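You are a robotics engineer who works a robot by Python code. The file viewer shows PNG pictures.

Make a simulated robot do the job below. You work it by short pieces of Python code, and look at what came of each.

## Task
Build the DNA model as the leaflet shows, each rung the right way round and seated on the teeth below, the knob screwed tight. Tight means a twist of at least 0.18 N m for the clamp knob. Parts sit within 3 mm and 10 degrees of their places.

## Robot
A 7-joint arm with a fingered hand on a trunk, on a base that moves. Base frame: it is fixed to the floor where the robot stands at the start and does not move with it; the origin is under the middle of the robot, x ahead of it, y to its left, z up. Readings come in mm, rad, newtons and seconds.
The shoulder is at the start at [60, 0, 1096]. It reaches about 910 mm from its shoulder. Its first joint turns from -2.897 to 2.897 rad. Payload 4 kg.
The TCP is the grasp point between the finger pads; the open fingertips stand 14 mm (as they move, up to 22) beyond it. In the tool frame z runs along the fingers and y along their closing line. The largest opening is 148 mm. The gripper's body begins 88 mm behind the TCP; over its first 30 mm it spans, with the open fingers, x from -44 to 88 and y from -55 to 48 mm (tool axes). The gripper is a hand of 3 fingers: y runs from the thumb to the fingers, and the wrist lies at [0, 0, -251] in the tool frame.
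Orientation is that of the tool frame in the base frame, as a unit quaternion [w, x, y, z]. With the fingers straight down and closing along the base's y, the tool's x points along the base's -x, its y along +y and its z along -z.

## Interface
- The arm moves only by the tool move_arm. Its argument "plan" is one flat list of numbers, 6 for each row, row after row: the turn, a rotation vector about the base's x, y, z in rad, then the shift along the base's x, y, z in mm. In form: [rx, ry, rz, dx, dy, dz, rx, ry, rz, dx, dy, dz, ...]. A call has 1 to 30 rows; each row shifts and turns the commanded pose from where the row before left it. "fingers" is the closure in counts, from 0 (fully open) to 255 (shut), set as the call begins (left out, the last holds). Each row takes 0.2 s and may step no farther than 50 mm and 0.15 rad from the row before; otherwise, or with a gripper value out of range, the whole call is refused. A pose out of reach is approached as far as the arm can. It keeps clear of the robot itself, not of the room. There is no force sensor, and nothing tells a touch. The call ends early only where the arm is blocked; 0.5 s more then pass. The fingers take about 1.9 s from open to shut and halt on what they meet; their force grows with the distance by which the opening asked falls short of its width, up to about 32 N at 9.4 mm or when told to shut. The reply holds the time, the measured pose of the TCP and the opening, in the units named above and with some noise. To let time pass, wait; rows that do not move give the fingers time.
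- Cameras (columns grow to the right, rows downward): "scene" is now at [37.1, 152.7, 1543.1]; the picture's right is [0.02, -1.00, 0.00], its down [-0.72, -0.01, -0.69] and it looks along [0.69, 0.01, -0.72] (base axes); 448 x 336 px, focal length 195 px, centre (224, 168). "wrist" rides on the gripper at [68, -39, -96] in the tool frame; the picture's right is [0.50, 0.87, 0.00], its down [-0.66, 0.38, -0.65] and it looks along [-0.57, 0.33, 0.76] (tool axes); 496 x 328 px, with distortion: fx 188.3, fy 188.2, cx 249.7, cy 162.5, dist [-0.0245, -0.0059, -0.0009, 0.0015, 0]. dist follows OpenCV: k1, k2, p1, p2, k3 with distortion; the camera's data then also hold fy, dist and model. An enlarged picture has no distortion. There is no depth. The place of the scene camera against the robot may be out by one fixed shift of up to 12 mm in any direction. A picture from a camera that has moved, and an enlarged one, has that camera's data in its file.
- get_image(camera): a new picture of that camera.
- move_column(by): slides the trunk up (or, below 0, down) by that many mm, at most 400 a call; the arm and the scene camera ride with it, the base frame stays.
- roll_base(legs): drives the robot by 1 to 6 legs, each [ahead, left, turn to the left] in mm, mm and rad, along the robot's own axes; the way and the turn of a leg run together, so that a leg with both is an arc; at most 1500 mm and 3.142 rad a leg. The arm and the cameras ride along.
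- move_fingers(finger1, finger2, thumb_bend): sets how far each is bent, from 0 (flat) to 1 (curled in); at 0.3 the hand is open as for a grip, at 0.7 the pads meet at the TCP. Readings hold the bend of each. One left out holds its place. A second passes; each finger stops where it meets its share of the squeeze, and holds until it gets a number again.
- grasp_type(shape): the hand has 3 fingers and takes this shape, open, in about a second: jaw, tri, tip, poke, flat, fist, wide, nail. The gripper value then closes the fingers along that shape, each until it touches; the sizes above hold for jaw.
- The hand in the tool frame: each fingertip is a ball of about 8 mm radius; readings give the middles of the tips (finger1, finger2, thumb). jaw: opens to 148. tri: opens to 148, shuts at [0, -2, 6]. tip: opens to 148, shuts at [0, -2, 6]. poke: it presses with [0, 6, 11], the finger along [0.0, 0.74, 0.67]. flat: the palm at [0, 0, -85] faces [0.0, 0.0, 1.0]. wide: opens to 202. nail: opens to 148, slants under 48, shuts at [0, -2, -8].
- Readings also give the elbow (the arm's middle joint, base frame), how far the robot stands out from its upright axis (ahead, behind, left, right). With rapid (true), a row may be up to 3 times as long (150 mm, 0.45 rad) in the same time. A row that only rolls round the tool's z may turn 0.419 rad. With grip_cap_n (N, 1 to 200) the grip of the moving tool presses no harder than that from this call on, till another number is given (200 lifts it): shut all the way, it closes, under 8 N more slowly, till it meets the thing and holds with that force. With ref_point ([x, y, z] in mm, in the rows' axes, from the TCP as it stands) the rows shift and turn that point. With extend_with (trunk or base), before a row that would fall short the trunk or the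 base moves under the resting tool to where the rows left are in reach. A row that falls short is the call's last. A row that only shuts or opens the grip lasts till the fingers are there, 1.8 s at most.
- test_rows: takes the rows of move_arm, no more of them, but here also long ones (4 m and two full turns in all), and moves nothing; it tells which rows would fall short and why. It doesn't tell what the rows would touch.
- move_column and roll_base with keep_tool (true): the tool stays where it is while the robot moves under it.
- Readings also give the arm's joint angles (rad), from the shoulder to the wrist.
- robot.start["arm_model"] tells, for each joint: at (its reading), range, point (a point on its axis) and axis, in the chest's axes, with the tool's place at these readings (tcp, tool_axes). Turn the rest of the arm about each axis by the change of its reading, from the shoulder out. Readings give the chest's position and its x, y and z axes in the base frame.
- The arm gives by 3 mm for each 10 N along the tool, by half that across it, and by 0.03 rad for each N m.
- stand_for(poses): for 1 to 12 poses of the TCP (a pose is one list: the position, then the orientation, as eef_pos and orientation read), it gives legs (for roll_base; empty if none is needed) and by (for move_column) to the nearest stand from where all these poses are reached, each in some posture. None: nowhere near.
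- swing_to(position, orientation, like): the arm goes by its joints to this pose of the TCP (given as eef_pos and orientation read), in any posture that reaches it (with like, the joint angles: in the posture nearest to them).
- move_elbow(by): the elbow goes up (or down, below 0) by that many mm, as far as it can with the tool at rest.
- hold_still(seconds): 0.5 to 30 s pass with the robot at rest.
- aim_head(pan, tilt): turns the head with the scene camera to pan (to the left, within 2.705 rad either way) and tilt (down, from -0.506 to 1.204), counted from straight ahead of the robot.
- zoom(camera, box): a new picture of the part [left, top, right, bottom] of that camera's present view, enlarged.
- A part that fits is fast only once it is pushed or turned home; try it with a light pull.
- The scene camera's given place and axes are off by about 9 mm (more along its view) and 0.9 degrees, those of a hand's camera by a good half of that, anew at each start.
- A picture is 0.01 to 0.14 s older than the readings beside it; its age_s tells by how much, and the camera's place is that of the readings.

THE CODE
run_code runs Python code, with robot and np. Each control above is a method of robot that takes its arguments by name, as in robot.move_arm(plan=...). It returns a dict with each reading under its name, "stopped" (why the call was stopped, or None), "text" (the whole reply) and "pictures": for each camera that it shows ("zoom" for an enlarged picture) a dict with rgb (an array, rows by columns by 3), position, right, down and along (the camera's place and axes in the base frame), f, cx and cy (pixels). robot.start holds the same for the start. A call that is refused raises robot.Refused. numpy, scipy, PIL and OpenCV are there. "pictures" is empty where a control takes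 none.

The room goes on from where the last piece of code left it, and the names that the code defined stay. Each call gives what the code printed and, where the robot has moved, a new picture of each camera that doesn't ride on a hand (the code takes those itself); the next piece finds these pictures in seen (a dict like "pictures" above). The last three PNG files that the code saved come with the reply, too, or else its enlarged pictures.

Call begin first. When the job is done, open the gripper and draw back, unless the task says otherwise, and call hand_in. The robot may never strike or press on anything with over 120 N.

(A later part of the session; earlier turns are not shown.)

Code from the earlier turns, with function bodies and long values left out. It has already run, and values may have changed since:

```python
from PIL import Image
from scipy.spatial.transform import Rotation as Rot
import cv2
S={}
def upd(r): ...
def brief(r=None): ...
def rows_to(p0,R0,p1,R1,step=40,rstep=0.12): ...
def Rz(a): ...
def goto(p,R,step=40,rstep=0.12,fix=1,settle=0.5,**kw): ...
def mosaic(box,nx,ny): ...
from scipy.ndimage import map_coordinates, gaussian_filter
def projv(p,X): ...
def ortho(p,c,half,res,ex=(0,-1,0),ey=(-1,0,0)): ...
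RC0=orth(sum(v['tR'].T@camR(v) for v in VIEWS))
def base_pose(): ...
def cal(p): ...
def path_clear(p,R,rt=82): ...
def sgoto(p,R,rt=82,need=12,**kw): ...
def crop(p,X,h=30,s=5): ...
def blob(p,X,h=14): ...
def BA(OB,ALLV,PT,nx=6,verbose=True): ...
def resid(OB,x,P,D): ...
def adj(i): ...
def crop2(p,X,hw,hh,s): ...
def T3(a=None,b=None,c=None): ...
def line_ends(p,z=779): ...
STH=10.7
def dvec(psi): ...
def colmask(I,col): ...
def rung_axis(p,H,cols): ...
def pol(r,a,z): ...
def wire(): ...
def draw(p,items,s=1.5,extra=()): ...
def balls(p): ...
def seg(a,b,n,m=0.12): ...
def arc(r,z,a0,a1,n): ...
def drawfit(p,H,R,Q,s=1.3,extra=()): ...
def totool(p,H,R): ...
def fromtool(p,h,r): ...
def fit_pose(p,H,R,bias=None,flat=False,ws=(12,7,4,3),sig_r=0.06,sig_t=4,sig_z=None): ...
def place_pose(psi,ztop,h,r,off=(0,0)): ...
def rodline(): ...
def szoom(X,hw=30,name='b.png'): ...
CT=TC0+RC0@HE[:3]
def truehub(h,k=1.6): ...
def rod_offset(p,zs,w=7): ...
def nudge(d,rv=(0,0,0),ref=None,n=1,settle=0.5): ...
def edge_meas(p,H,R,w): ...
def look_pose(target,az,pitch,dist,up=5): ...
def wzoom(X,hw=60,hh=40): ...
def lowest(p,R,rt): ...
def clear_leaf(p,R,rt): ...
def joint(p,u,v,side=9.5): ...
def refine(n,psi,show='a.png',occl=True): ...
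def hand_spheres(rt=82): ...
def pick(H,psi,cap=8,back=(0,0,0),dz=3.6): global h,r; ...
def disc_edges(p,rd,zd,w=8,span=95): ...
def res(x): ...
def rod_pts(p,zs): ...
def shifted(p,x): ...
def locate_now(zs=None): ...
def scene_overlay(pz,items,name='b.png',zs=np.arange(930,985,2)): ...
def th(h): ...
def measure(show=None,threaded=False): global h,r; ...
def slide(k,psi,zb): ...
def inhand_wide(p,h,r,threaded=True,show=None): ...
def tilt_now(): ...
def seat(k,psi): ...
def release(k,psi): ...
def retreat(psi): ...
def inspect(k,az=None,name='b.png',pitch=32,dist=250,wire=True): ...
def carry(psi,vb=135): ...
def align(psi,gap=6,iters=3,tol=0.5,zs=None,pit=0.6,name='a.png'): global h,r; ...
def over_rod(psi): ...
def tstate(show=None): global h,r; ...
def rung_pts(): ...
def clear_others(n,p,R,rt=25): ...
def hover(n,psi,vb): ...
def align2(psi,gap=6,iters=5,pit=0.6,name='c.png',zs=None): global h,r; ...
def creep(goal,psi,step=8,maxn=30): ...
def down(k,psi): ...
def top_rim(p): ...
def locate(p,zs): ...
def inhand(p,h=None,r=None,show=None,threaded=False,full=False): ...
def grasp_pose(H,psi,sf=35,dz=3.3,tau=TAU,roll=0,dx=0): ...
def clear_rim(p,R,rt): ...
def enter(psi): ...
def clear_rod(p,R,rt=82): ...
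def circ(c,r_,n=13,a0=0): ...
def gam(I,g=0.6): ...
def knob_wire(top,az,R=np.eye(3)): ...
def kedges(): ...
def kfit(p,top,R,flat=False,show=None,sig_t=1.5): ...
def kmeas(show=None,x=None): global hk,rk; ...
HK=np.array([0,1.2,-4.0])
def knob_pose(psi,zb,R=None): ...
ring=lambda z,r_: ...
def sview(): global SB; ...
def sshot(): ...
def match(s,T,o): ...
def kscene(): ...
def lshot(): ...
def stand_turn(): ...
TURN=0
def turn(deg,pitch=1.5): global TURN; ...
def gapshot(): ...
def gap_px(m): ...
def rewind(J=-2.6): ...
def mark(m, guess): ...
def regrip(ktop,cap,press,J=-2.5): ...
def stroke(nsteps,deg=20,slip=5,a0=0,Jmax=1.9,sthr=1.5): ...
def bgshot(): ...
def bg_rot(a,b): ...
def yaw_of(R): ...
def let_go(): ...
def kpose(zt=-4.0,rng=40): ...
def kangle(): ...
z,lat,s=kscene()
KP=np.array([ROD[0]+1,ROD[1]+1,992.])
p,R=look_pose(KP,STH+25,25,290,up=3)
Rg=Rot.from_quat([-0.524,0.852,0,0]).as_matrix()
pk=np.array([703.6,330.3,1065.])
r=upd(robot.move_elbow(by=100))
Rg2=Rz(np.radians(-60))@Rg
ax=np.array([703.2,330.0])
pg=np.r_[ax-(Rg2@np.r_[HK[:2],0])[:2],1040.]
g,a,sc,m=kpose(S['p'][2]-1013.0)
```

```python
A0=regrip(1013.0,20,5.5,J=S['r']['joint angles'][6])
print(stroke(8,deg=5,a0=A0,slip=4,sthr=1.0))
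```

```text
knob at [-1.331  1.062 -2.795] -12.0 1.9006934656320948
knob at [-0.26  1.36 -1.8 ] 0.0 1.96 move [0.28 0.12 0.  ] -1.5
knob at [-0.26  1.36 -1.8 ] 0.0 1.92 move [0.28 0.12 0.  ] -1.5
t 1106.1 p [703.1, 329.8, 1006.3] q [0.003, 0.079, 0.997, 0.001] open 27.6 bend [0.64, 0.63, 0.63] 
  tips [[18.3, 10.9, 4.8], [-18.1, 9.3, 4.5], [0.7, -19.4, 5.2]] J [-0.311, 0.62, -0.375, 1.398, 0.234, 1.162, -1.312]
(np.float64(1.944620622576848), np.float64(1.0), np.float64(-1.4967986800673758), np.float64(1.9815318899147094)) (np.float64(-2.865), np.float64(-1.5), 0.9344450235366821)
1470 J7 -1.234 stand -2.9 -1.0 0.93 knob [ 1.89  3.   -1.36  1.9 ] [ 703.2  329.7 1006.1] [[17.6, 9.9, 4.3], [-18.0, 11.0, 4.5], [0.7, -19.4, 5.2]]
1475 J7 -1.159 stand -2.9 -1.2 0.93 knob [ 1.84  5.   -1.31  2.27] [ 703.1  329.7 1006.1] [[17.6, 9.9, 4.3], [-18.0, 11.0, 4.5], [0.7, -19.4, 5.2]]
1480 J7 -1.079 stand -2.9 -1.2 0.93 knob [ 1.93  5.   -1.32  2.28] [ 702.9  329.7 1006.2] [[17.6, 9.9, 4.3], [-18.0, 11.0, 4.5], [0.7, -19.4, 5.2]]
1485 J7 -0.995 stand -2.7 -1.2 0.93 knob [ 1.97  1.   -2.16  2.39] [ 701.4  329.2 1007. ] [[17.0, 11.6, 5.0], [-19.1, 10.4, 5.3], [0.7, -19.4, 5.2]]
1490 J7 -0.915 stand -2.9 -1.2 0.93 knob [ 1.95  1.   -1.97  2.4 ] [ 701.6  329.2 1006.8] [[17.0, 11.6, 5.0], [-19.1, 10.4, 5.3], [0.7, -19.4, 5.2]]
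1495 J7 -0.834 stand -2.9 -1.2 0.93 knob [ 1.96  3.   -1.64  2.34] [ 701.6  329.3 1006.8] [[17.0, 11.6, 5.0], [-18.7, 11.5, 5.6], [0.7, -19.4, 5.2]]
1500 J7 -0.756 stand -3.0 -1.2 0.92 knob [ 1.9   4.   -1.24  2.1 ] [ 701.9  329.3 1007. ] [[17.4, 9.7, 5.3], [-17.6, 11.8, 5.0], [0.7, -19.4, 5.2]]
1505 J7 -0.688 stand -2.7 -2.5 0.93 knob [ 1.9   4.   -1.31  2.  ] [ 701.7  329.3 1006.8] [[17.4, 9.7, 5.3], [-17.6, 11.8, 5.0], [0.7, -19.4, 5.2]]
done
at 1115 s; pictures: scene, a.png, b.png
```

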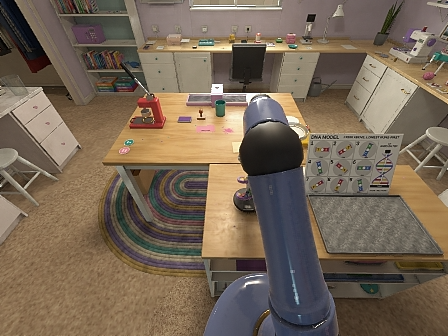

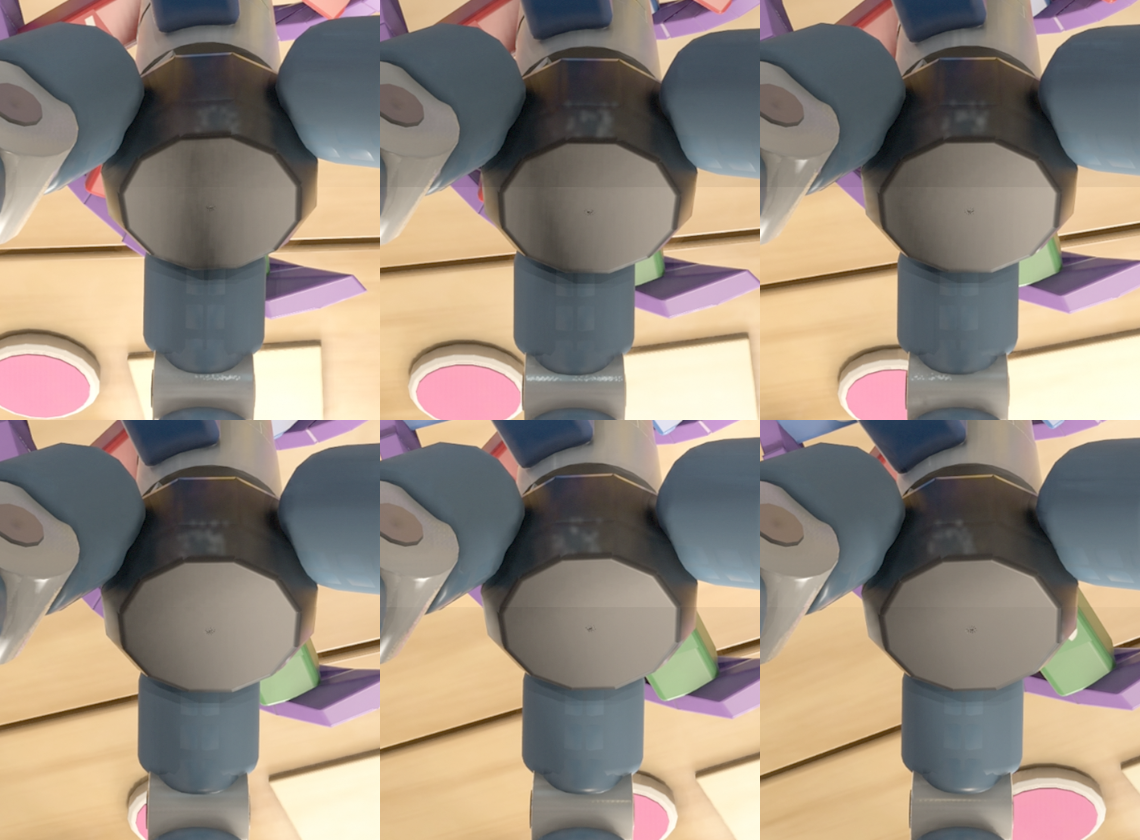

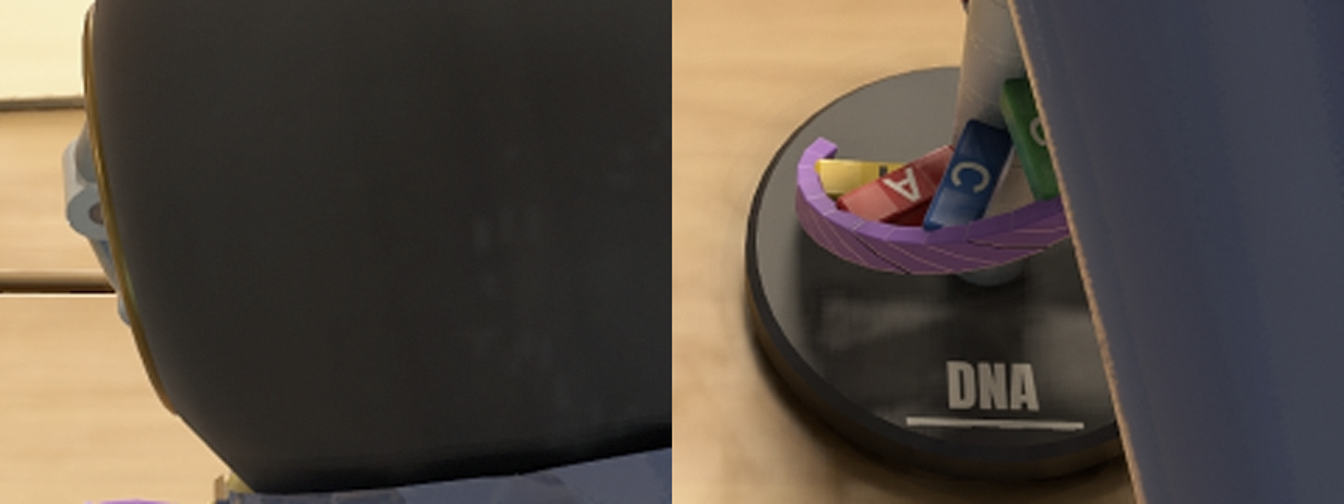

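```python
l0=lshot()['rgb']
a,b=let_go(); l1=lshot()['rgb']
g,an,sc,m=kpose(S['p'][2]-1013.0); print(g,an,sc,stand_turn())
Image.fromarray(np.hstack([l0,l1])).resize((1344,504)).save('b.png')
Image.fromarray(np.vstack([np.hstack([cv2.resize(x['rgb'],(400,264)) for x in a]),np.hstack([cv2.resize(x['rgb'],(400,264)) for x in b])])).save('a.png')
```

```text
spring-back: dp [ 0.8  0.5 -4.3] clockwise 0.0089 dJ [ 0.002  0.006  0.002  0.004  0.003 -0.005  0.006] camera [(0.0069, 0.0031, 54), (0.006, 0.009, 42), (0.0012, 0.008, 61)]
[  0.423   1.325 -10.5  ] 3.0 1.8636637951902326 (np.float64(-2.740434782608696), np.float64(-2.25), 0.9286500215530396)
at 1118 s; pictures: scene, b.png, a.png
```

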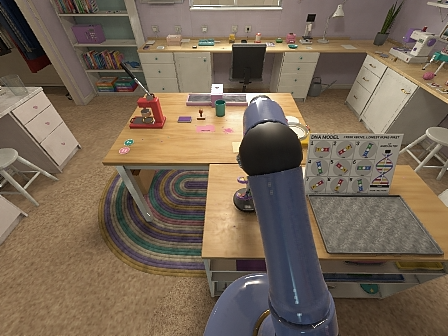

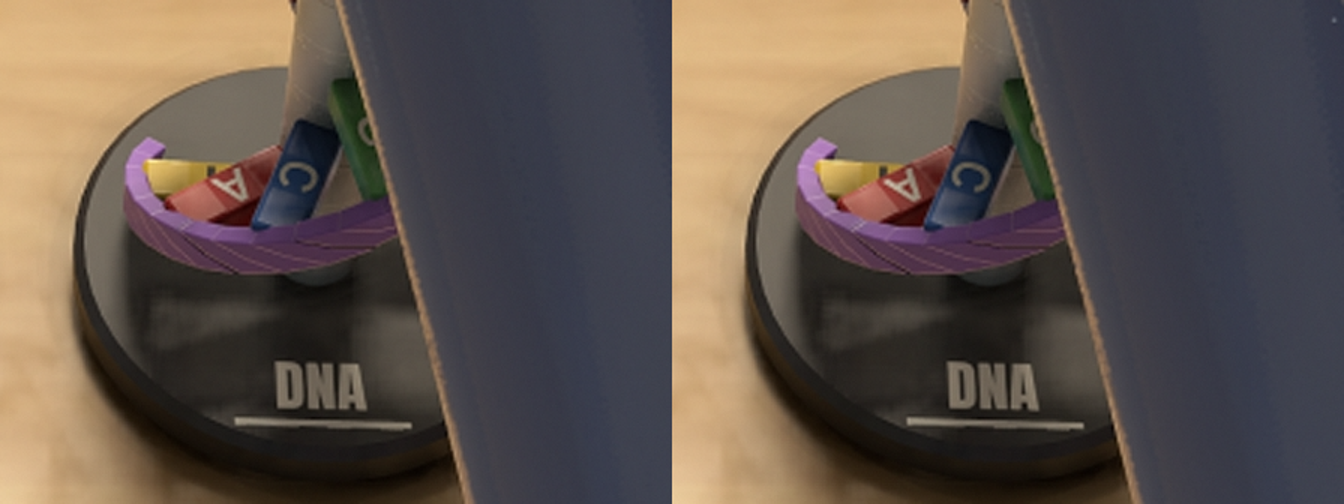

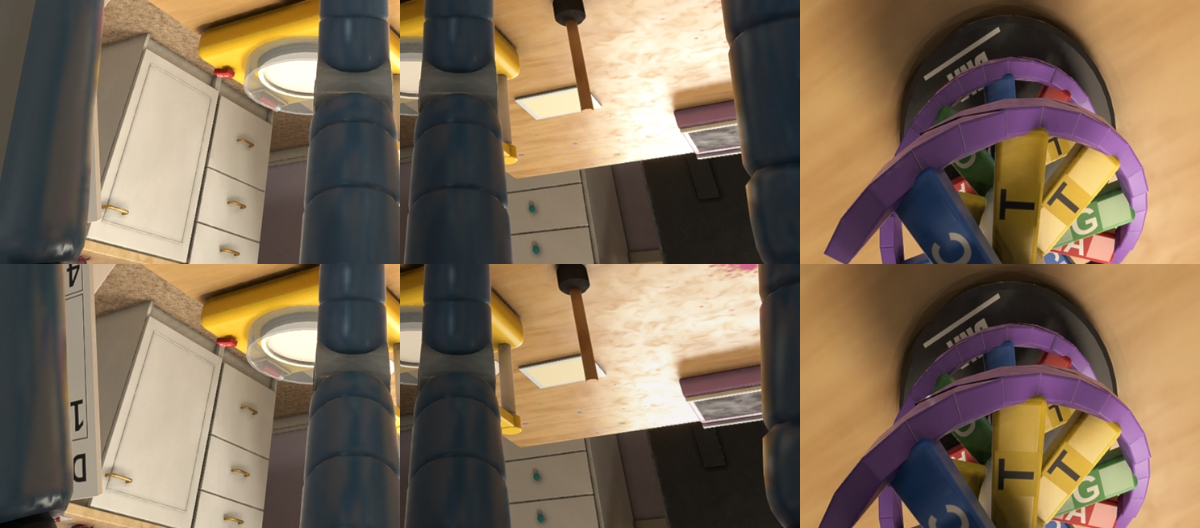

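```python
s_before=s.copy()
nudge([0,0,38],n=3); 
pg[2]=1040.5; goto(pg,Rg2); brief()
m=cal(mosaic([200,60,300,200],1,2)); Image.fromarray(np.hstack([np.array(Image.open('c.png'))[:,:,:3],cv2.resize(gam(m['rgb']),Image.open('c.png').size)])).save('c2.png')
nudge([0,0,25],n=2); brief()
s_after=sshot(); Image.fromarray(np.hstack([gam(s_before,0.8),gam(s_after,0.8)])).resize((1344,504)).save('b.png')
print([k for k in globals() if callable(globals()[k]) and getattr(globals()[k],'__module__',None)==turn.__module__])
```

```text
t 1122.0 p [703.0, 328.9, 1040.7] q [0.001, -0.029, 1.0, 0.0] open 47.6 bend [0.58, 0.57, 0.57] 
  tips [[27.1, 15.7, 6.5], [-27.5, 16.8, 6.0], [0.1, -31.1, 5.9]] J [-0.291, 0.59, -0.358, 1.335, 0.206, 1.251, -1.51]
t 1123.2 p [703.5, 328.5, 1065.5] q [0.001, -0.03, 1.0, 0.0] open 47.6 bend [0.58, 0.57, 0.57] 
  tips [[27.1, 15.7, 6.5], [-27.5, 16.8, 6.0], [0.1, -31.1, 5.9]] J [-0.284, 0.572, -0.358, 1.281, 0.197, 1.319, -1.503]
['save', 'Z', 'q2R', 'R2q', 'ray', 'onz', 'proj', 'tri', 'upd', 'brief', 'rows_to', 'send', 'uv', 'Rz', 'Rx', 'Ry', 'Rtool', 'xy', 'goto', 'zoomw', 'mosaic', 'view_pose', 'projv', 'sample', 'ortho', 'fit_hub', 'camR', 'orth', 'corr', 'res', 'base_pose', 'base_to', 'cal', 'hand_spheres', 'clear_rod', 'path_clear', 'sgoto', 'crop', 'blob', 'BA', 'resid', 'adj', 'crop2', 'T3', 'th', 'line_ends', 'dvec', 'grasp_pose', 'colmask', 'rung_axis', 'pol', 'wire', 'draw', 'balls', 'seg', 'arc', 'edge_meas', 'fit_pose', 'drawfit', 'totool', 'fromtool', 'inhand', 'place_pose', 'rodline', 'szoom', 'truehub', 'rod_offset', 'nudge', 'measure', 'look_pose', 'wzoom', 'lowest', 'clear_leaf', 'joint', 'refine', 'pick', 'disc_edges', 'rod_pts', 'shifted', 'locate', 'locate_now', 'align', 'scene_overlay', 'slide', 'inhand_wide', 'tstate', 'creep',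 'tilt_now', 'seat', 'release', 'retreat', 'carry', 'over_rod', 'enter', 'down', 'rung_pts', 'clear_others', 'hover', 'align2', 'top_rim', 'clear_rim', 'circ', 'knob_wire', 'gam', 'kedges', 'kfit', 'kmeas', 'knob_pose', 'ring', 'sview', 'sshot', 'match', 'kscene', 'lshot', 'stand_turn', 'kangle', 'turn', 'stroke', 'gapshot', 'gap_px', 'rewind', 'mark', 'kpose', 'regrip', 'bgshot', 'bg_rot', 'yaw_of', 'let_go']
at 1123 s; pictures: scene, c2.png, b.png
```

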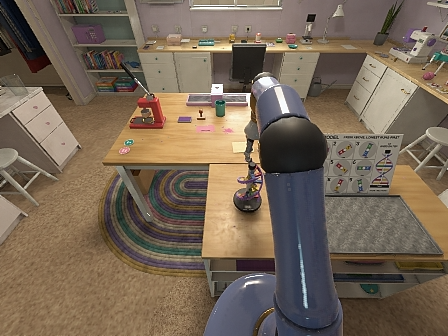

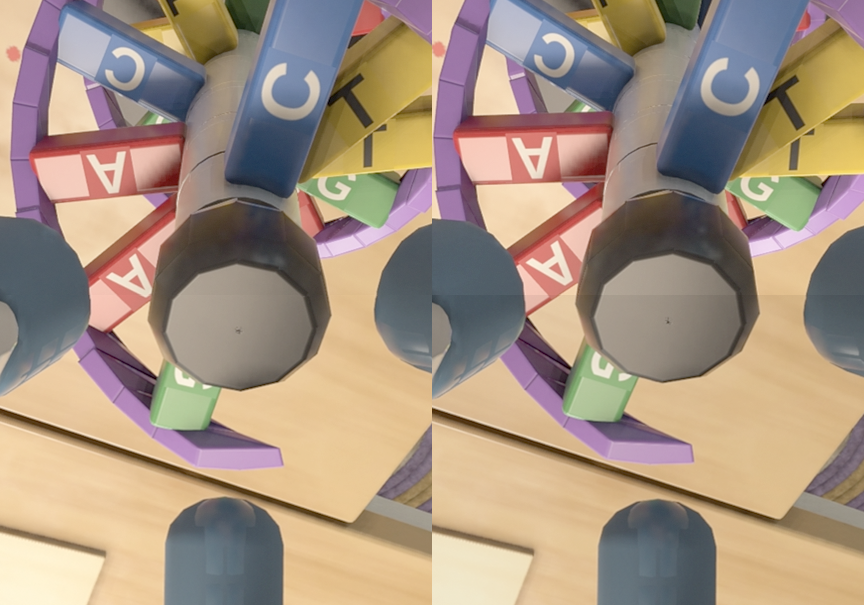

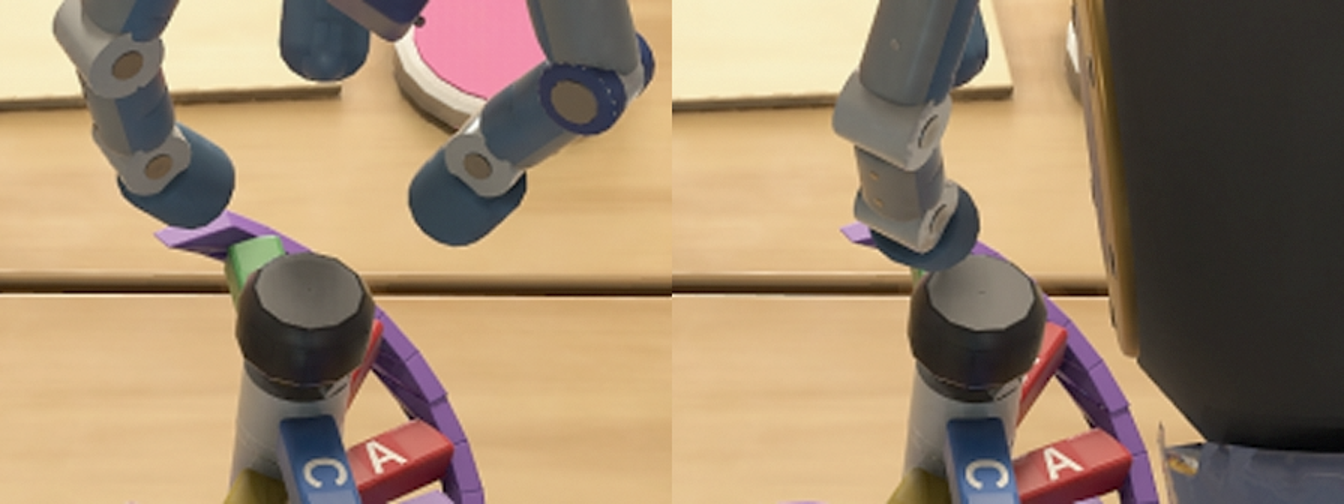

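```python
nudge([0,0,50],n=2)
upd(robot.move_arm(plan=[0]*12,fingers=40))
AX=np.array([703.2,330.0,988.])
p,R=look_pose(AX,STH+18,88,210,up=8); print(p,path_clear(p,R,80)); rr=rows_to(S['p'],S['R'],p,R,40,0.12); print(robot.test_rows(plan=[float(x) for row in rr for x in row])['text'][:300])
sgoto(p,R,rt=80,step=25); brief()
c=S['p']+S['R']@CT; d=(S['R']@RC0).T@(AX-c); u=249.7+188.3*d[0]/d[2]; v=162.5+188.3*d[1]/d[2]
mt=cal(mosaic([u-62,v-62,u+62,v+62],2,3)); print(mt['position'],mt['f'])
I=draw(dict(mt,rgb=gam(mt['rgb'],0.8)),[(np.r_[AX[:2],790+22*k],Rz(np.radians(STH+36*k))) for k in (8,)],1.0); Image.fromarray(I).save('a.png')
```

```text
[ 710.597  336.111 1082.99 ] 41.591062359974636
would fall short: row 4, 5 (row 4: joint 6 at its end (1 is at the shoulder); short by 5.0 mm and 0.087 rad; no clear posture reaches the last pose from here; it does with the base 100.0 mm ahead and 0.0 to the left; it does with the tool turned by [0.349, -0.384, -0.07] rad about the base axes; wit
t 1129.2 p [706.2, 333.2, 1091.7] q [-0.149, -0.002, 0.985, -0.086] open 122.1 bend [0.36, 0.36, 0.38] 
  tips [[61.2, 34.2, 5.4], [-60.8, 35.9, 6.6], [-0.4, -70.1, 6.2]] J [-0.147, 0.972, -0.164, 0.49, 0.038, 2.018, -1.339]
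[ 674.027  312.27  1201.284] 1315.9
at 1129 s; pictures: scene, a.png
```

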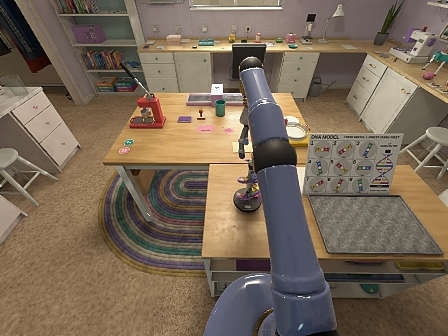

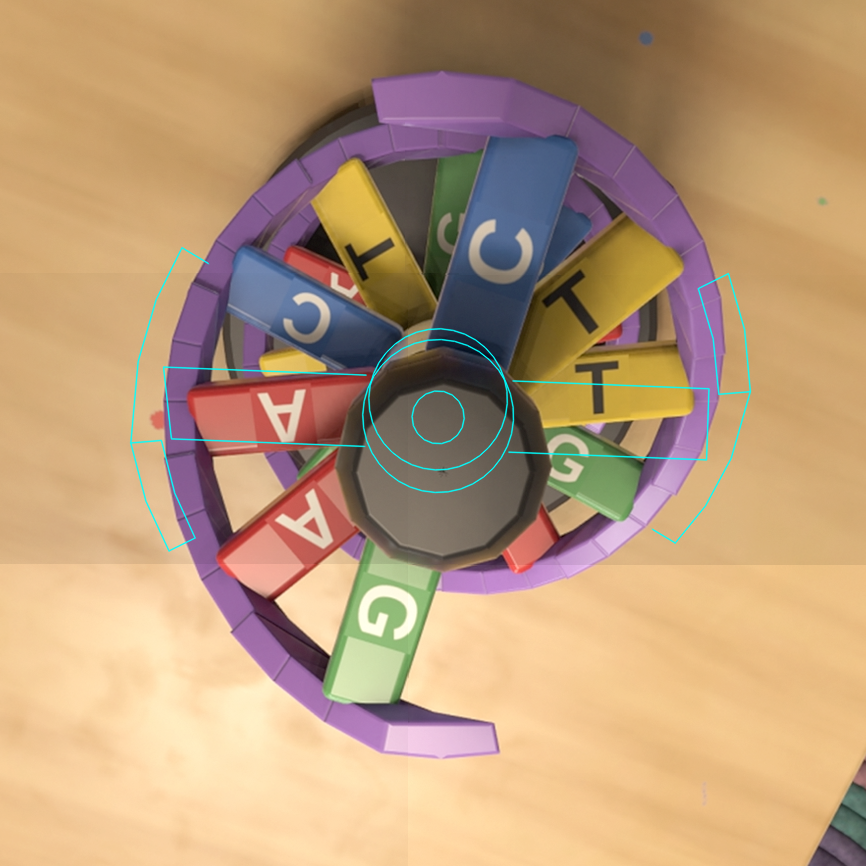

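```python
def arm_dir(m,k,o,rr=(20,44),span=12,ax=AX):
    z=790+22*k-4.3; a0=STH+90+36*(k-1)+o; best=[]
    L=np.log(m['rgb'].astype(np.float32)+15); mm=dict(m,rgb=L)
    rs=np.arange(rr[0],rr[1],0.5); ws=np.arange(-12,12.01,0.1)
    for da in np.arange(-span,span+0.01,0.25):
        e=dvec(a0+da); n=dvec(a0+da+90); X=np.r_[ax[:2],z]+rs[:,None,None]*e+ws[None,:,None]*n
        q=projv(m,X.reshape(-1,3)); P=np.stack([map_coordinates(L[...,c],[q[:,1]-0.5,q[:,0]-0.5],order=1,mode='nearest') for c in range(3)],-1).reshape(len(rs),len(ws),3)
        G=np.linalg.norm(np.gradient(gaussian_filter(P.mean(0),(1.2,0)),axis=0),axis=1)
        best.append((G[:120].max()+G[120:].max(),da,ws[G[:120].argmax()],ws[120+G[120:].argmax()],G[:120].max(),G[120:].max()))
    B=np.array(best); return B[B[:,0].argmax(),1:4],B[B[:,4].argmax(),1],B[B[:,5].argmax(),1]
for k in range(9,3,-1):
    for o in (0,180): print(k,o,arm_dir(mt,k,o,rr=(26,44)))
T=[]
for k in (9,8,7,6,5,4):
    a0=STH+90+36*(k-1); I=ortho(mt,np.r_[AX[:2],790+22*k-4.3],56,0.25,ex=dvec(a0),ey=dvec(a0-90)); I=gam(I,0.8).copy()
    for dy in (-25,25): cv2.line(I,(0,224+dy),(447,224+dy),(0,255,255),1)
    T.append(I)
Image.fromarray(np.vstack([np.hstack(T[:3]),np.hstack(T[3:])])).save('a.png')
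```

```text
9 0 (array([-12. ,  -8.2,   5.8]), np.float64(-12.0), np.float64(-12.0))
9 180 (array([-5.5, -1. ,  5.8]), np.float64(-12.0), np.float64(-5.75))
8 0 (array([-12. ,  -6.6,   7. ]), np.float64(-12.0), np.float64(-12.0))
8 180 (array([-12. ,  -8.4,   5.3]), np.float64(-12.0), np.float64(-12.0))
7 0 (array([-10.75,  -6.  ,   7.5 ]), np.float64(-10.75), np.float64(-10.25))
7 180 (array([-10.5,  -7.9,   5.8]), np.float64(-10.5), np.float64(-9.75))
6 0 (array([ -7.25, -11.7 ,   6.6 ]), np.float64(-7.25), np.float64(-7.75))
6 180 (array([-7.25, -8.1 ,  5.7 ]), np.float64(4.75), np.float64(-7.25))
5 0 (array([-4.75, -7.3 ,  7.  ]), np.float64(-5.0), np.float64(-5.25))
5 180 (array([ 4.75, -0.1 , -0.  ]), np.float64(4.75), np.float64(-5.0))
4 0 (array([-5.75, -0.4 ,  6.4 ]), np.float64(-6.25), np.float64(-5.75))
4 180 (array([ -8.75, -10.5 ,   5.5 ]), np.float64(-8.5), np.float64(7.25))
at 1129 s; pictures: a.png
```

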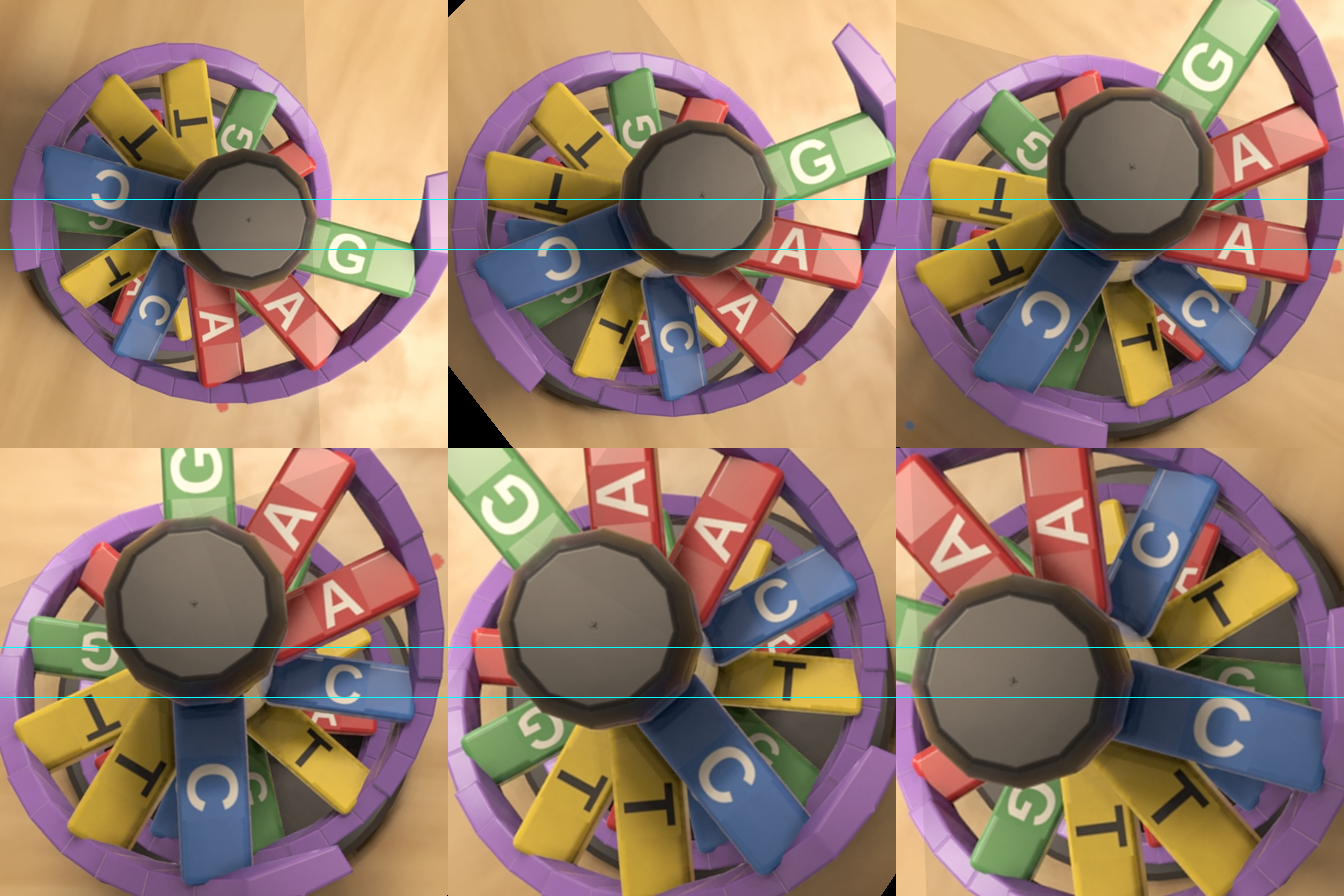

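```python
def shot_model(az,pitch,dist,zc=860,up=3,box=None):
    tgt=np.r_[AX[:2],zc]; p,R=look_pose(tgt,az,pitch,dist,up=up); rr=rows_to(S['p'],S['R'],p,R,40,0.12)
    t=robot.test_rows(plan=[float(x) for row in rr for x in row])['text']; print(p,path_clear(p,R,80),t[:120])
    assert t.startswith('every')
    sgoto(p,R,rt=80,step=30); brief()
    c=S['p']+S['R']@CT; Rc=S['R']@RC0; P=np.array([np.r_[AX[:2],z]+72*dvec(a) for z in (765,1000) for a in range(0,360,30)]); d=(P-c)@Rc
    u=249.7+188.3*d[:,0]/d[:,2]; v=162.5+188.3*d[:,1]/d[:,2]; b=[max(0,u.min()),max(0,v.min()),min(496,u.max()),min(328,v.max())]
    return cal(mosaic(b,2,3))
mA=shot_model(STH,52,290,zc=880); print(mA['f'],mA['rgb'].shape); Image.fromarray(gam(mA['rgb'],0.8)[::-1,::-1]).save('a.png')
```

```text
[ 599.675  312.279 1018.677] 4.7919841021808445 every row is in reach
fingertips at the last pose, as now bent (base frame): [[554.0, 364.0, 1013.0], [669.0, 324.0, 101
Traceback (most recent call last):
  File "code123", line 9, in <module>
    mA=shot_model(STH,52,290,zc=880); print(mA['f'],mA['rgb'].shape); Image.fromarray(gam(mA['rgb'],0.8)[::-1,::-1]).save('a.png')
  File "code123", line 5, in shot_model
    sgoto(p,R,rt=80,step=30); brief()
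    ~~~~~^^^^^^^^^^^^^^^^^^^
  File "code16", line 21, in sgoto
    assert c>need,('clearance',c)
           ^^^^^^
AssertionError: ('clearance', np.float64(4.7919841021808445))
at 1129 s; pictures: scene
```

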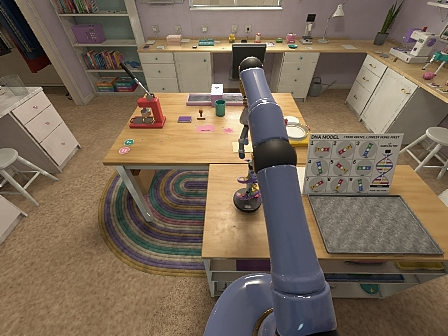

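```python
p,R=look_pose(np.r_[AX[:2],880],STH,52,315,up=3); print(p,clear_rod(p,R,80))
sgoto(np.r_[p[:2],1100],R,rt=80,fix=0)
mA=shot_model(STH,52,315,zc=880); print(mA['f'],mA['rgb'].shape); Image.fromarray(gam(mA['rgb'],0.8)[::-1,::-1]).save('a.png')
```

```text
[ 584.551  309.421 1038.377] 33.156304976506135
[ 584.551  309.421 1038.377] 33.156304976506135 every row is in reach
fingertips at the last pose, as now bent (base frame): [[538.0, 361.0, 1032.0], [654.0, 321.0, 103
t 1133.6 p [585.1, 310.2, 1038.3] q [0.002, 0.169, 0.986, 0.0] open 122.1 bend [0.36, 0.36, 0.38] 
  tips [[61.2, 34.2, 5.4], [-60.8, 35.9, 6.6], [-0.4, -70.1, 6.2]] J [-0.222, 0.227, -0.148, 1.861, 0.037, 1.054, -0.979]
1062.7 (890, 697, 3)
at 1134 s; pictures: scene, a.png
```

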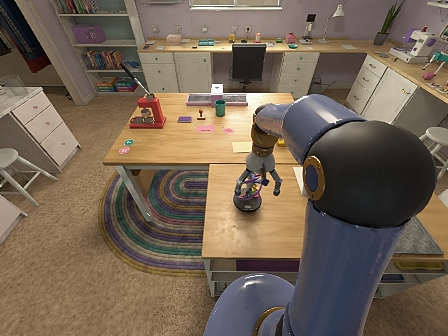

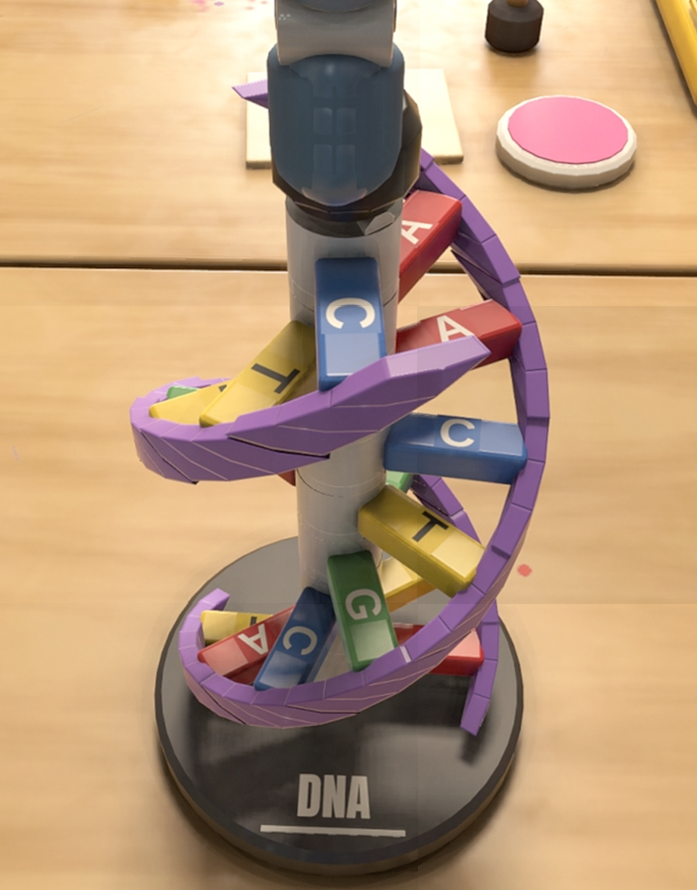

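```python
def label_angle(m,z=772,ax=AX):
    L=m['rgb'].astype(np.float32).mean(2); out=[]
    s=np.arange(-20,20.1,0.5); w=np.arange(-72,-38,0.1); e=dvec(STH+90); n=dvec(STH)
    X=np.r_[ax[:2],z]+s[:,None,None]*e+w[None,:,None]*n; q=projv(m,X.reshape(-1,3)); P=map_coordinates(L,[q[:,1]-0.5,q[:,0]-0.5],order=1,mode='nearest').reshape(len(s),len(w))
    pr=np.percentile(P,15,axis=0); j=gaussian_filter(pr,3).argmax(); sl=slice(max(0,j-35),j+35); Q=P[:,sl]; Q=np.clip(Q-0.5*(Q.max(1)+Q.min(1))[:,None],0,None); c=(Q*w[sl]).sum(1)/Q.sum(1)
    k=np.polyfit(s,c,1); return -np.degrees(np.arctan(k[0])),k[1],np.std(c-np.polyval(k,s))
print('label',label_angle(mA))
def orthos(m,ks=range(1,10),name='a.png',ref=0):
    T=[]
    for k in ks:
        a0=STH+ref+90+36*(k-1); I=ortho(m,np.r_[AX[:2],790+22*k-4.3],56,0.25,ex=dvec(a0),ey=dvec(a0-90))[124:324]; I=gam(I,0.8).copy()
        for dy in (-26,26): cv2.line(I,(0,100+dy),(447,100+dy),(0,255,255),1)
        cv2.putText(I,str(k),(4,20),0,0.7,(255,255,255),2); T.append(I)
    while len(T)%3: T.append(T[0]*0)
    Image.fromarray(np.vstack([np.hstack(T[i:i+3]) for i in range(0,len(T),3)])).save(name)
orthos(mA)
for k in range(9,0,-1):
    print(k,[arm_dir(mA,k,o,rr=(22,42),span=20) for o in (0,180)], [arm_dir(mt,k,o,rr=(26,44),span=20)[0] for o in (0,180)] if k>7 else '')
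```

```text
label (np.float64(-1.5122169665821081), np.float64(-54.966590315845195), np.float64(0.04185178272587188))
9 [(array([-20. , -11.5,   5.5]), np.float64(-20.0), np.float64(-4.5)), (array([-15.25,  -8.4 ,   7.6 ]), np.float64(-15.25), np.float64(-20.0))] [array([-15.25,  -6.1 ,   7.6 ]), array([-15. ,  -8. ,   6.2])]
8 [(array([-13. , -11.7,   9.6]), np.float64(-13.0), np.float64(-17.5)), (array([-12.25,  -6.8 ,   3.9 ]), np.float64(20.0), np.float64(-12.25))] [array([-13. ,  -6. ,   7.6]), array([-12.75,  -8.  ,   5.7 ])]
7 [(array([20. , -7.3,  1.6]), np.float64(-17.25), np.float64(20.0)), (array([-10.75,  -6.1 ,   6.5 ]), np.float64(-9.5), np.float64(-10.75))] 
6 [(array([-7.25, -6.1 ,  5.5 ]), np.float64(-7.25), np.float64(-7.25)), (array([18. , -4.6, 11.7]), np.float64(17.0), np.float64(7.0))] 
5 [(array([ -7.75, -11.7 ,   5.9 ]), np.float64(-7.75), np.float64(-1.75)), (array([16. , -0.7, -0. ]), np.float64(16.5), np.float64(14.5))] 
4 [(array([-6. , -9.3,  5.5]), np.float64(-6.0), np.float64(-6.25)), (array([-20. , -11.3,   5.8]), np.float64(-20.0), np.float64(19.75))] 
3 [(array([-4. , -7.9,  6. ]), np.float64(-4.0), np.float64(-4.5)), (array([-20. , -11.6,   8.3]), np.float64(-20.0), np.float64(-20.0))] 
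2 [(array([-5.5, -6. ,  5.7]), np.float64(-5.0), np.float64(-10.75)), (array([11.5, -2.5, -0. ]), np.float64(13.25), np.float64(11.5))] 
1 [(array([20. , -0.1,  0.3]), np.float64(-3.25), np.float64(20.0)), (array([  3.25, -10.1 ,   2.8 ]), np.float64(3.25), np.float64(20.0))]
at 1134 s; pictures: a.png
```

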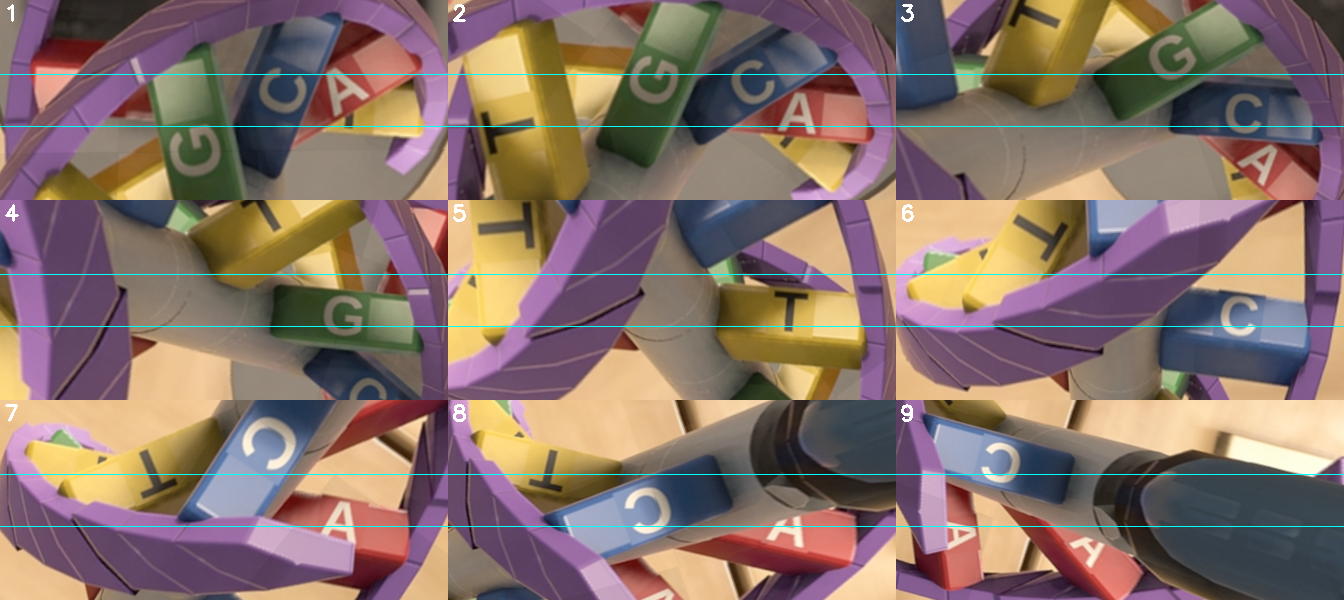

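```python
nudge([0,0,50],n=2)
upd(robot.move_arm(plan=[0]*12,fingers=175))
pg=np.r_[AX[:2]-(Rg2@np.r_[HK[:2],0])[:2],1070.]; sgoto(pg,Rg2,rt=45)
pg[2]=1030; goto(pg,Rg2,step=15); brief()
m=cal(mosaic([200,60,300,200],1,2)); print(projv(m,np.array([[AX[0],AX[1],1013.]]))); Image.fromarray(gam(m['rgb'])).save('c.png')
def topang(show=False,mid=-6):
    X=np.r_[AX[:2],983.7]+32*dvec(STH+90+288+180+mid); m=wzoom(X,42,42); b,e1,e2=arm_dir(m,9,180,rr=(20,44),span=22)
    if show: return b,e1,e2,m
    return b[0]
b,e1,e2,m=topang(True); print(b,e1,e2); Image.fromarray(gam(m['rgb'])).save('a.png')
```

```text
t 1142.0 p [702.2, 329.5, 1031.3] q [0.001, -0.027, 1.0, 0.003] open 45.3 bend [0.58, 0.58, 0.58] 
  tips [[26.5, 15.2, 6.7], [-25.7, 15.1, 5.5], [-0.1, -31.0, 6.0]] J [-0.11, 0.572, -0.07, 1.354, 0.045, 1.213, -1.396]
[[226.961 354.752]]
[-15.25  -6.7    7.1 ] -15.25 -15.25
at 1142 s; pictures: scene, c.png, a.png
```

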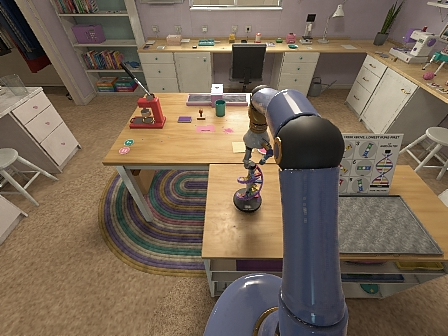

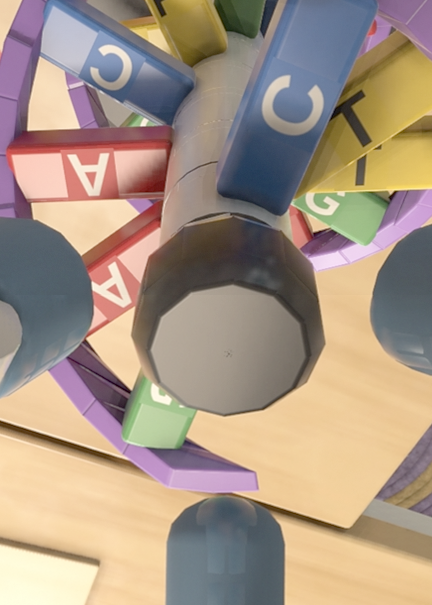

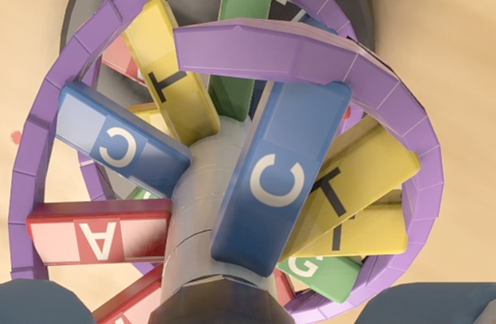

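```python
pg[2]=1010; goto(pg,Rg2,step=10)
A0=regrip(1013.0,26,6,J=S['r']['joint angles'][6])
def hyaw(): return np.degrees(np.arctan2(S['R'][1,1],S['R'][0,1]))
def report():
    b,m=kangle(); st=stand_turn(); t=topang()
    print('TURN',TURN,'hand %.1f'%hyaw(),'in-grip %.0f (%.2f; %.1f %.1f)'%(b[1],b[0],b[2],b[3]),'knob %.1f'%(hyaw()+b[1]),'top %.2f'%t,'stand %.1f %.1f %.2f'%st,S['p']); return b[1],t,st
def steps(n,deg,a0,slip=8,sthr=1.2,tlim=None):
    s0=stand_turn()[0]
    for i in range(n):
        r_=turn(deg,pitch=0); a,t,st=report()
        if r_.get('stopped'): return 'stopped'
        if abs(st[0]-s0)>sthr or st[2]<0.7: return 'stand'
        if abs((a-a0+15)%30-15)>slip: return 'slip'
        if tlim is not None and (t-tlim)*np.sign(-deg)>=0: return 'top'
    return 'done'
report(); print(steps(5,5,A0))
b,m=kangle(); Image.fromarray(gam(m['rgb'])).save('a.png'); Image.fromarray(np.hstack([gam(sshot(),0.8),lshot()['rgb']])).resize((1344,504)).save('b.png')
```

```text
knob at [-0.872  0.924 -3.701] 13.0 1.866041733307036
knob at [-0.41  0.51 -4.  ] -1.0 1.86 move [ 0.59 -0.54 -0.  ] 0.7
knob at [-0.53  0.31 -4.  ] 0.0 1.92 move [ 0.76 -0.7  -0.  ] 0.7
t 1152.0 p [704.2, 328.3, 1008.6] q [0.0, -0.143, 0.99, 0.003] open 27.1 bend [0.64, 0.63, 0.63] 
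  tips [[16.5, 10.0, 4.6], [-18.0, 11.4, 6.1], [0.5, -17.9, 5.1]] J [-0.089, 0.597, -0.044, 1.388, 0.033, 1.159, -1.623]
(np.float64(1.8356190751596995), np.float64(1.0), np.float64(-1.256784173735143), np.float64(2.376934375890497)) (np.float64(-2.865), np.float64(-3.0), 0.9290927648544312)
TURN 1505 hand 106.4 in-grip 0 (1.83; -1.3 2.4) knob 106.4 top -14.50 stand -2.9 -3.0 0.93 [ 704.2  328.3 1008.6]
TURN 1510 hand 101.6 in-grip 5 (1.82; -0.9 2.4) knob 106.6 top -14.50 stand -2.9 -2.8 0.93 [ 704.5  328.4 1008.5]
TURN 1515 hand 96.7 in-grip 6 (1.85; -0.7 2.1) knob 102.7 top -15.25 stand -2.9 -2.8 0.93 [ 704.4  328.4 1008.5]
TURN 1520 hand 92.2 in-grip 7 (1.88; -0.9 2.4) knob 99.2 top -16.00 stand -2.7 -2.8 0.93 [ 704.1  328.3 1008.6]
TURN 1525 hand 86.7 in-grip 2 (1.86; -1.3 2.3) knob 88.7 top -16.50 stand -2.7 -3.0 0.92 [ 702.4  327.6 1007.6]
TURN 1530 hand 82.0 in-grip 3 (1.91; -1.0 2.1) knob 85.0 top -16.75 stand -3.0 -3.0 0.92 [ 702.4  327.7 1007.6]
done
at 1158 s; pictures: scene, a.png, b.png
```

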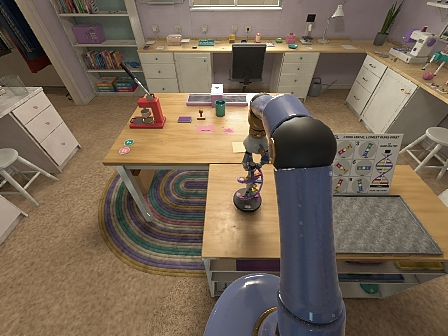

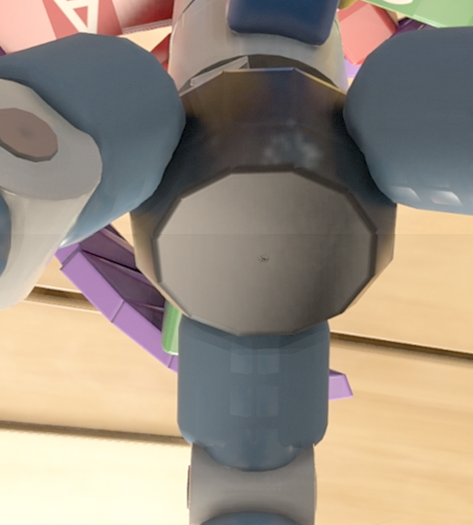

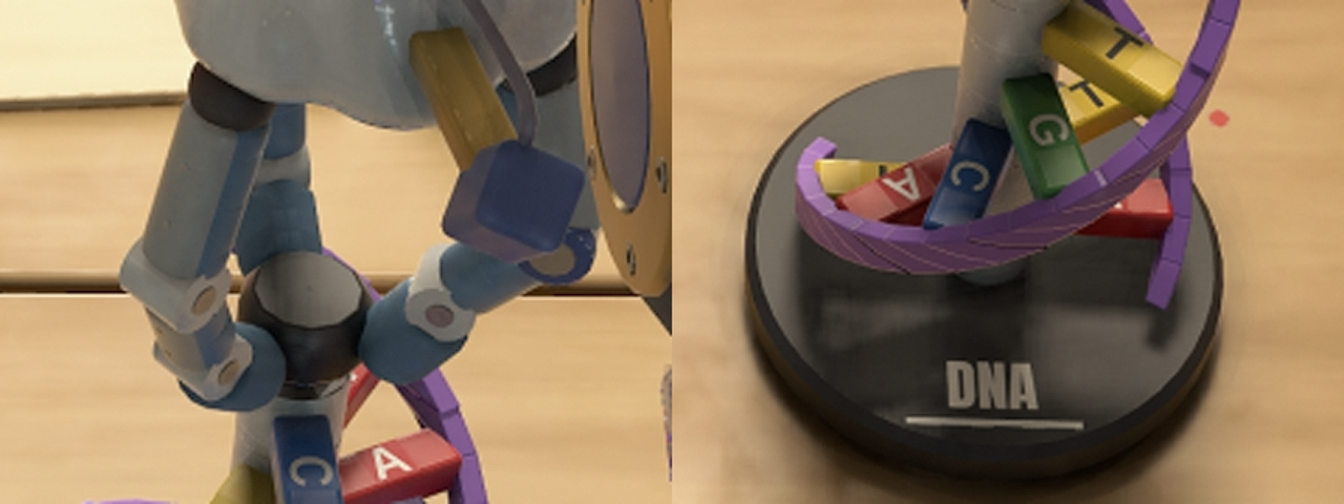

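```python
a,b=let_go()
g,an,sc,m=kpose(S['p'][2]-1013.0); print(g,an,sc,'knob',hyaw()+an,stand_turn(),topang()); brief()
```

```text
spring-back: dp [ 1.4  0.3 -2.1] clockwise 0.0081 dJ [ 0.     0.003 -0.001  0.002  0.002 -0.005  0.007] camera [(0.0069, 0.0111, 28), (0.0086, 0.0041, 62), (0.0016, 0.0151, 72)]
[ 0.933  1.02  -7.497] 4.0 1.8567121260964148 knob 85.50982232072332 (np.float64(-2.740434782608696), np.float64(-2.5), 0.9258372187614441) -16.0
t 1160.0 p [703.8, 328.0, 1005.5] q [-0.002, 0.074, 0.997, 0.002] open 46.0 bend [0.57, 0.58, 0.58] 
  tips [[27.5, 16.2, 6.1], [-26.5, 16.2, 6.1], [-0.2, -31.0, 6.6]] J [-0.143, 0.602, -0.127, 1.388, 0.086, 1.159, -1.225]
at 1160 s; pictures: scene, 2982_zoom.png, 2983_zoom.png, 2984_zoom.png
```

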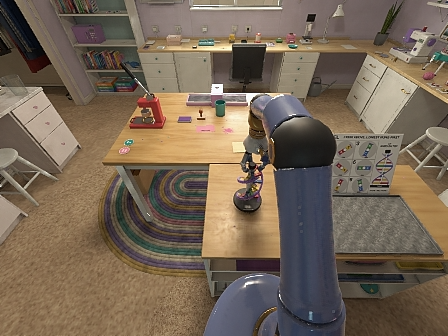

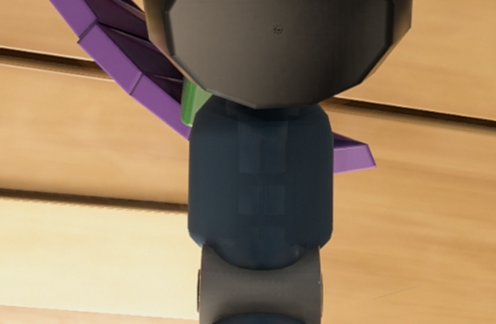

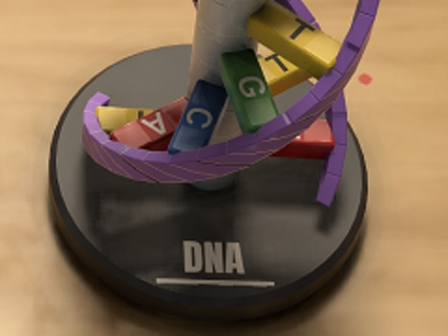

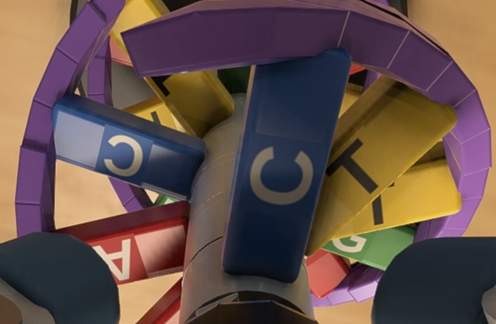

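```python
A0=regrip(1013.0,28,6,J=S['r']['joint angles'][6]-0.55)
report(); print(steps(7,5,A0,slip=10))
b,m=kangle(); Image.fromarray(gam(m['rgb'])).save('a.png'); Image.fromarray(np.hstack([gam(sshot(),0.8),lshot()['rgb']])).resize((1344,504)).save('b.png')
a,b=let_go()
g,an,sc,m=kpose(S['p'][2]-1013.0); print(g,an,sc,'knob',hyaw()+an,stand_turn(),topang()); brief()
```

```text
knob at [ 0.933  1.02  -7.497] 4.0 1.86941437578486
knob at [ 0.85  1.46 -8.8 ] 1.0 1.74 move [-0.88 -0.13  0.  ] 5.5
knob at [ 0.16  1.77 -4.1 ] 2.0 1.92 move [-0.39  0.45  0.  ] 0.8
t 1167.8 p [704.0, 329.0, 1005.7] q [0.0, -0.22, 0.976, 0.001] open 26.0 bend [0.63, 0.64, 0.64] 
  tips [[17.9, 11.5, 4.5], [-18.1, 9.7, 4.6], [-0.3, -18.0, 5.0]] J [-0.058, 0.6, 0.007, 1.384, -0.003, 1.159, -1.752]
(np.float64(1.9999999874516543), np.float64(1.0), np.float64(-1.1464462681367715), np.float64(2.852488010677101)) (np.float64(-3.1141304347826084), np.float64(-2.5), 0.9249112606048584)
TURN 1530 hand 115.4 in-grip 1 (2.00; -1.1 2.9) knob 116.4 top -15.00 stand -3.1 -2.5 0.92 [ 704.   329.  1005.7]
TURN 1535 hand 110.5 in-grip 4 (1.99; -0.6 2.5) knob 114.5 top -16.25 stand -3.5 -1.2 0.87 [ 703.6  328.8 1005.8]
TURN 1540 hand 105.6 in-grip 8 (1.94; -0.4 2.6) knob 113.6 top -17.50 stand -3.7 -0.8 0.84 [ 703.5  328.6 1005.6]
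TURN 1545 hand 101.0 in-grip 4 (1.92; -1.3 2.6) knob 105.0 top -17.25 stand -3.7 -1.0 0.84 [ 704.   328.5 1006. ]
TURN 1550 hand 96.0 in-grip 4 (1.91; -1.5 2.6) knob 100.0 top -17.50 stand -3.9 -0.2 0.83 [ 703.9  328.5 1006. ]
TURN 1555 hand 91.0 in-grip 8 (1.85; -0.6 2.5) knob 99.0 top -18.50 stand -3.9 -0.2 0.83 [ 704.4  328.5 1006.1]
TURN 1560 hand 86.1 in-grip 9 (1.79; -1.0 2.8) knob 95.1 top -20.00 stand -4.7 0.2 0.76 [ 703.8  328.2 1005.9]
stand
spring-back: dp [-0.1  1.4 -4.1] clockwise 0.0160 dJ [-0.002  0.005 -0.002  0.005  0.006 -0.007  0.014] camera [(0.0141, 0.0103, 35), (0.0145, 0.0084, 60), (-0.019, 0.0356, 52)]
[  0.704   0.641 -11.201] 10.0 1.8402629451900305 knob 95.18516750102178 (np.float64(-4.235217391304348), np.float64(0.5), 0.7563592195510864) -18.25
t 1177.7 p [703.7, 329.6, 1001.8] q [0.0, 0.042, 0.999, 0.001] open 46.2 bend [0.58, 0.58, 0.57] 
  tips [[27.1, 15.3, 5.7], [-27.3, 15.5, 5.7], [0.4, -30.9, 6.2]] J [-0.15, 0.602, -0.133, 1.403, 0.086, 1.141, -1.288]
at 1178 s; pictures: scene, a.png, b.png
```

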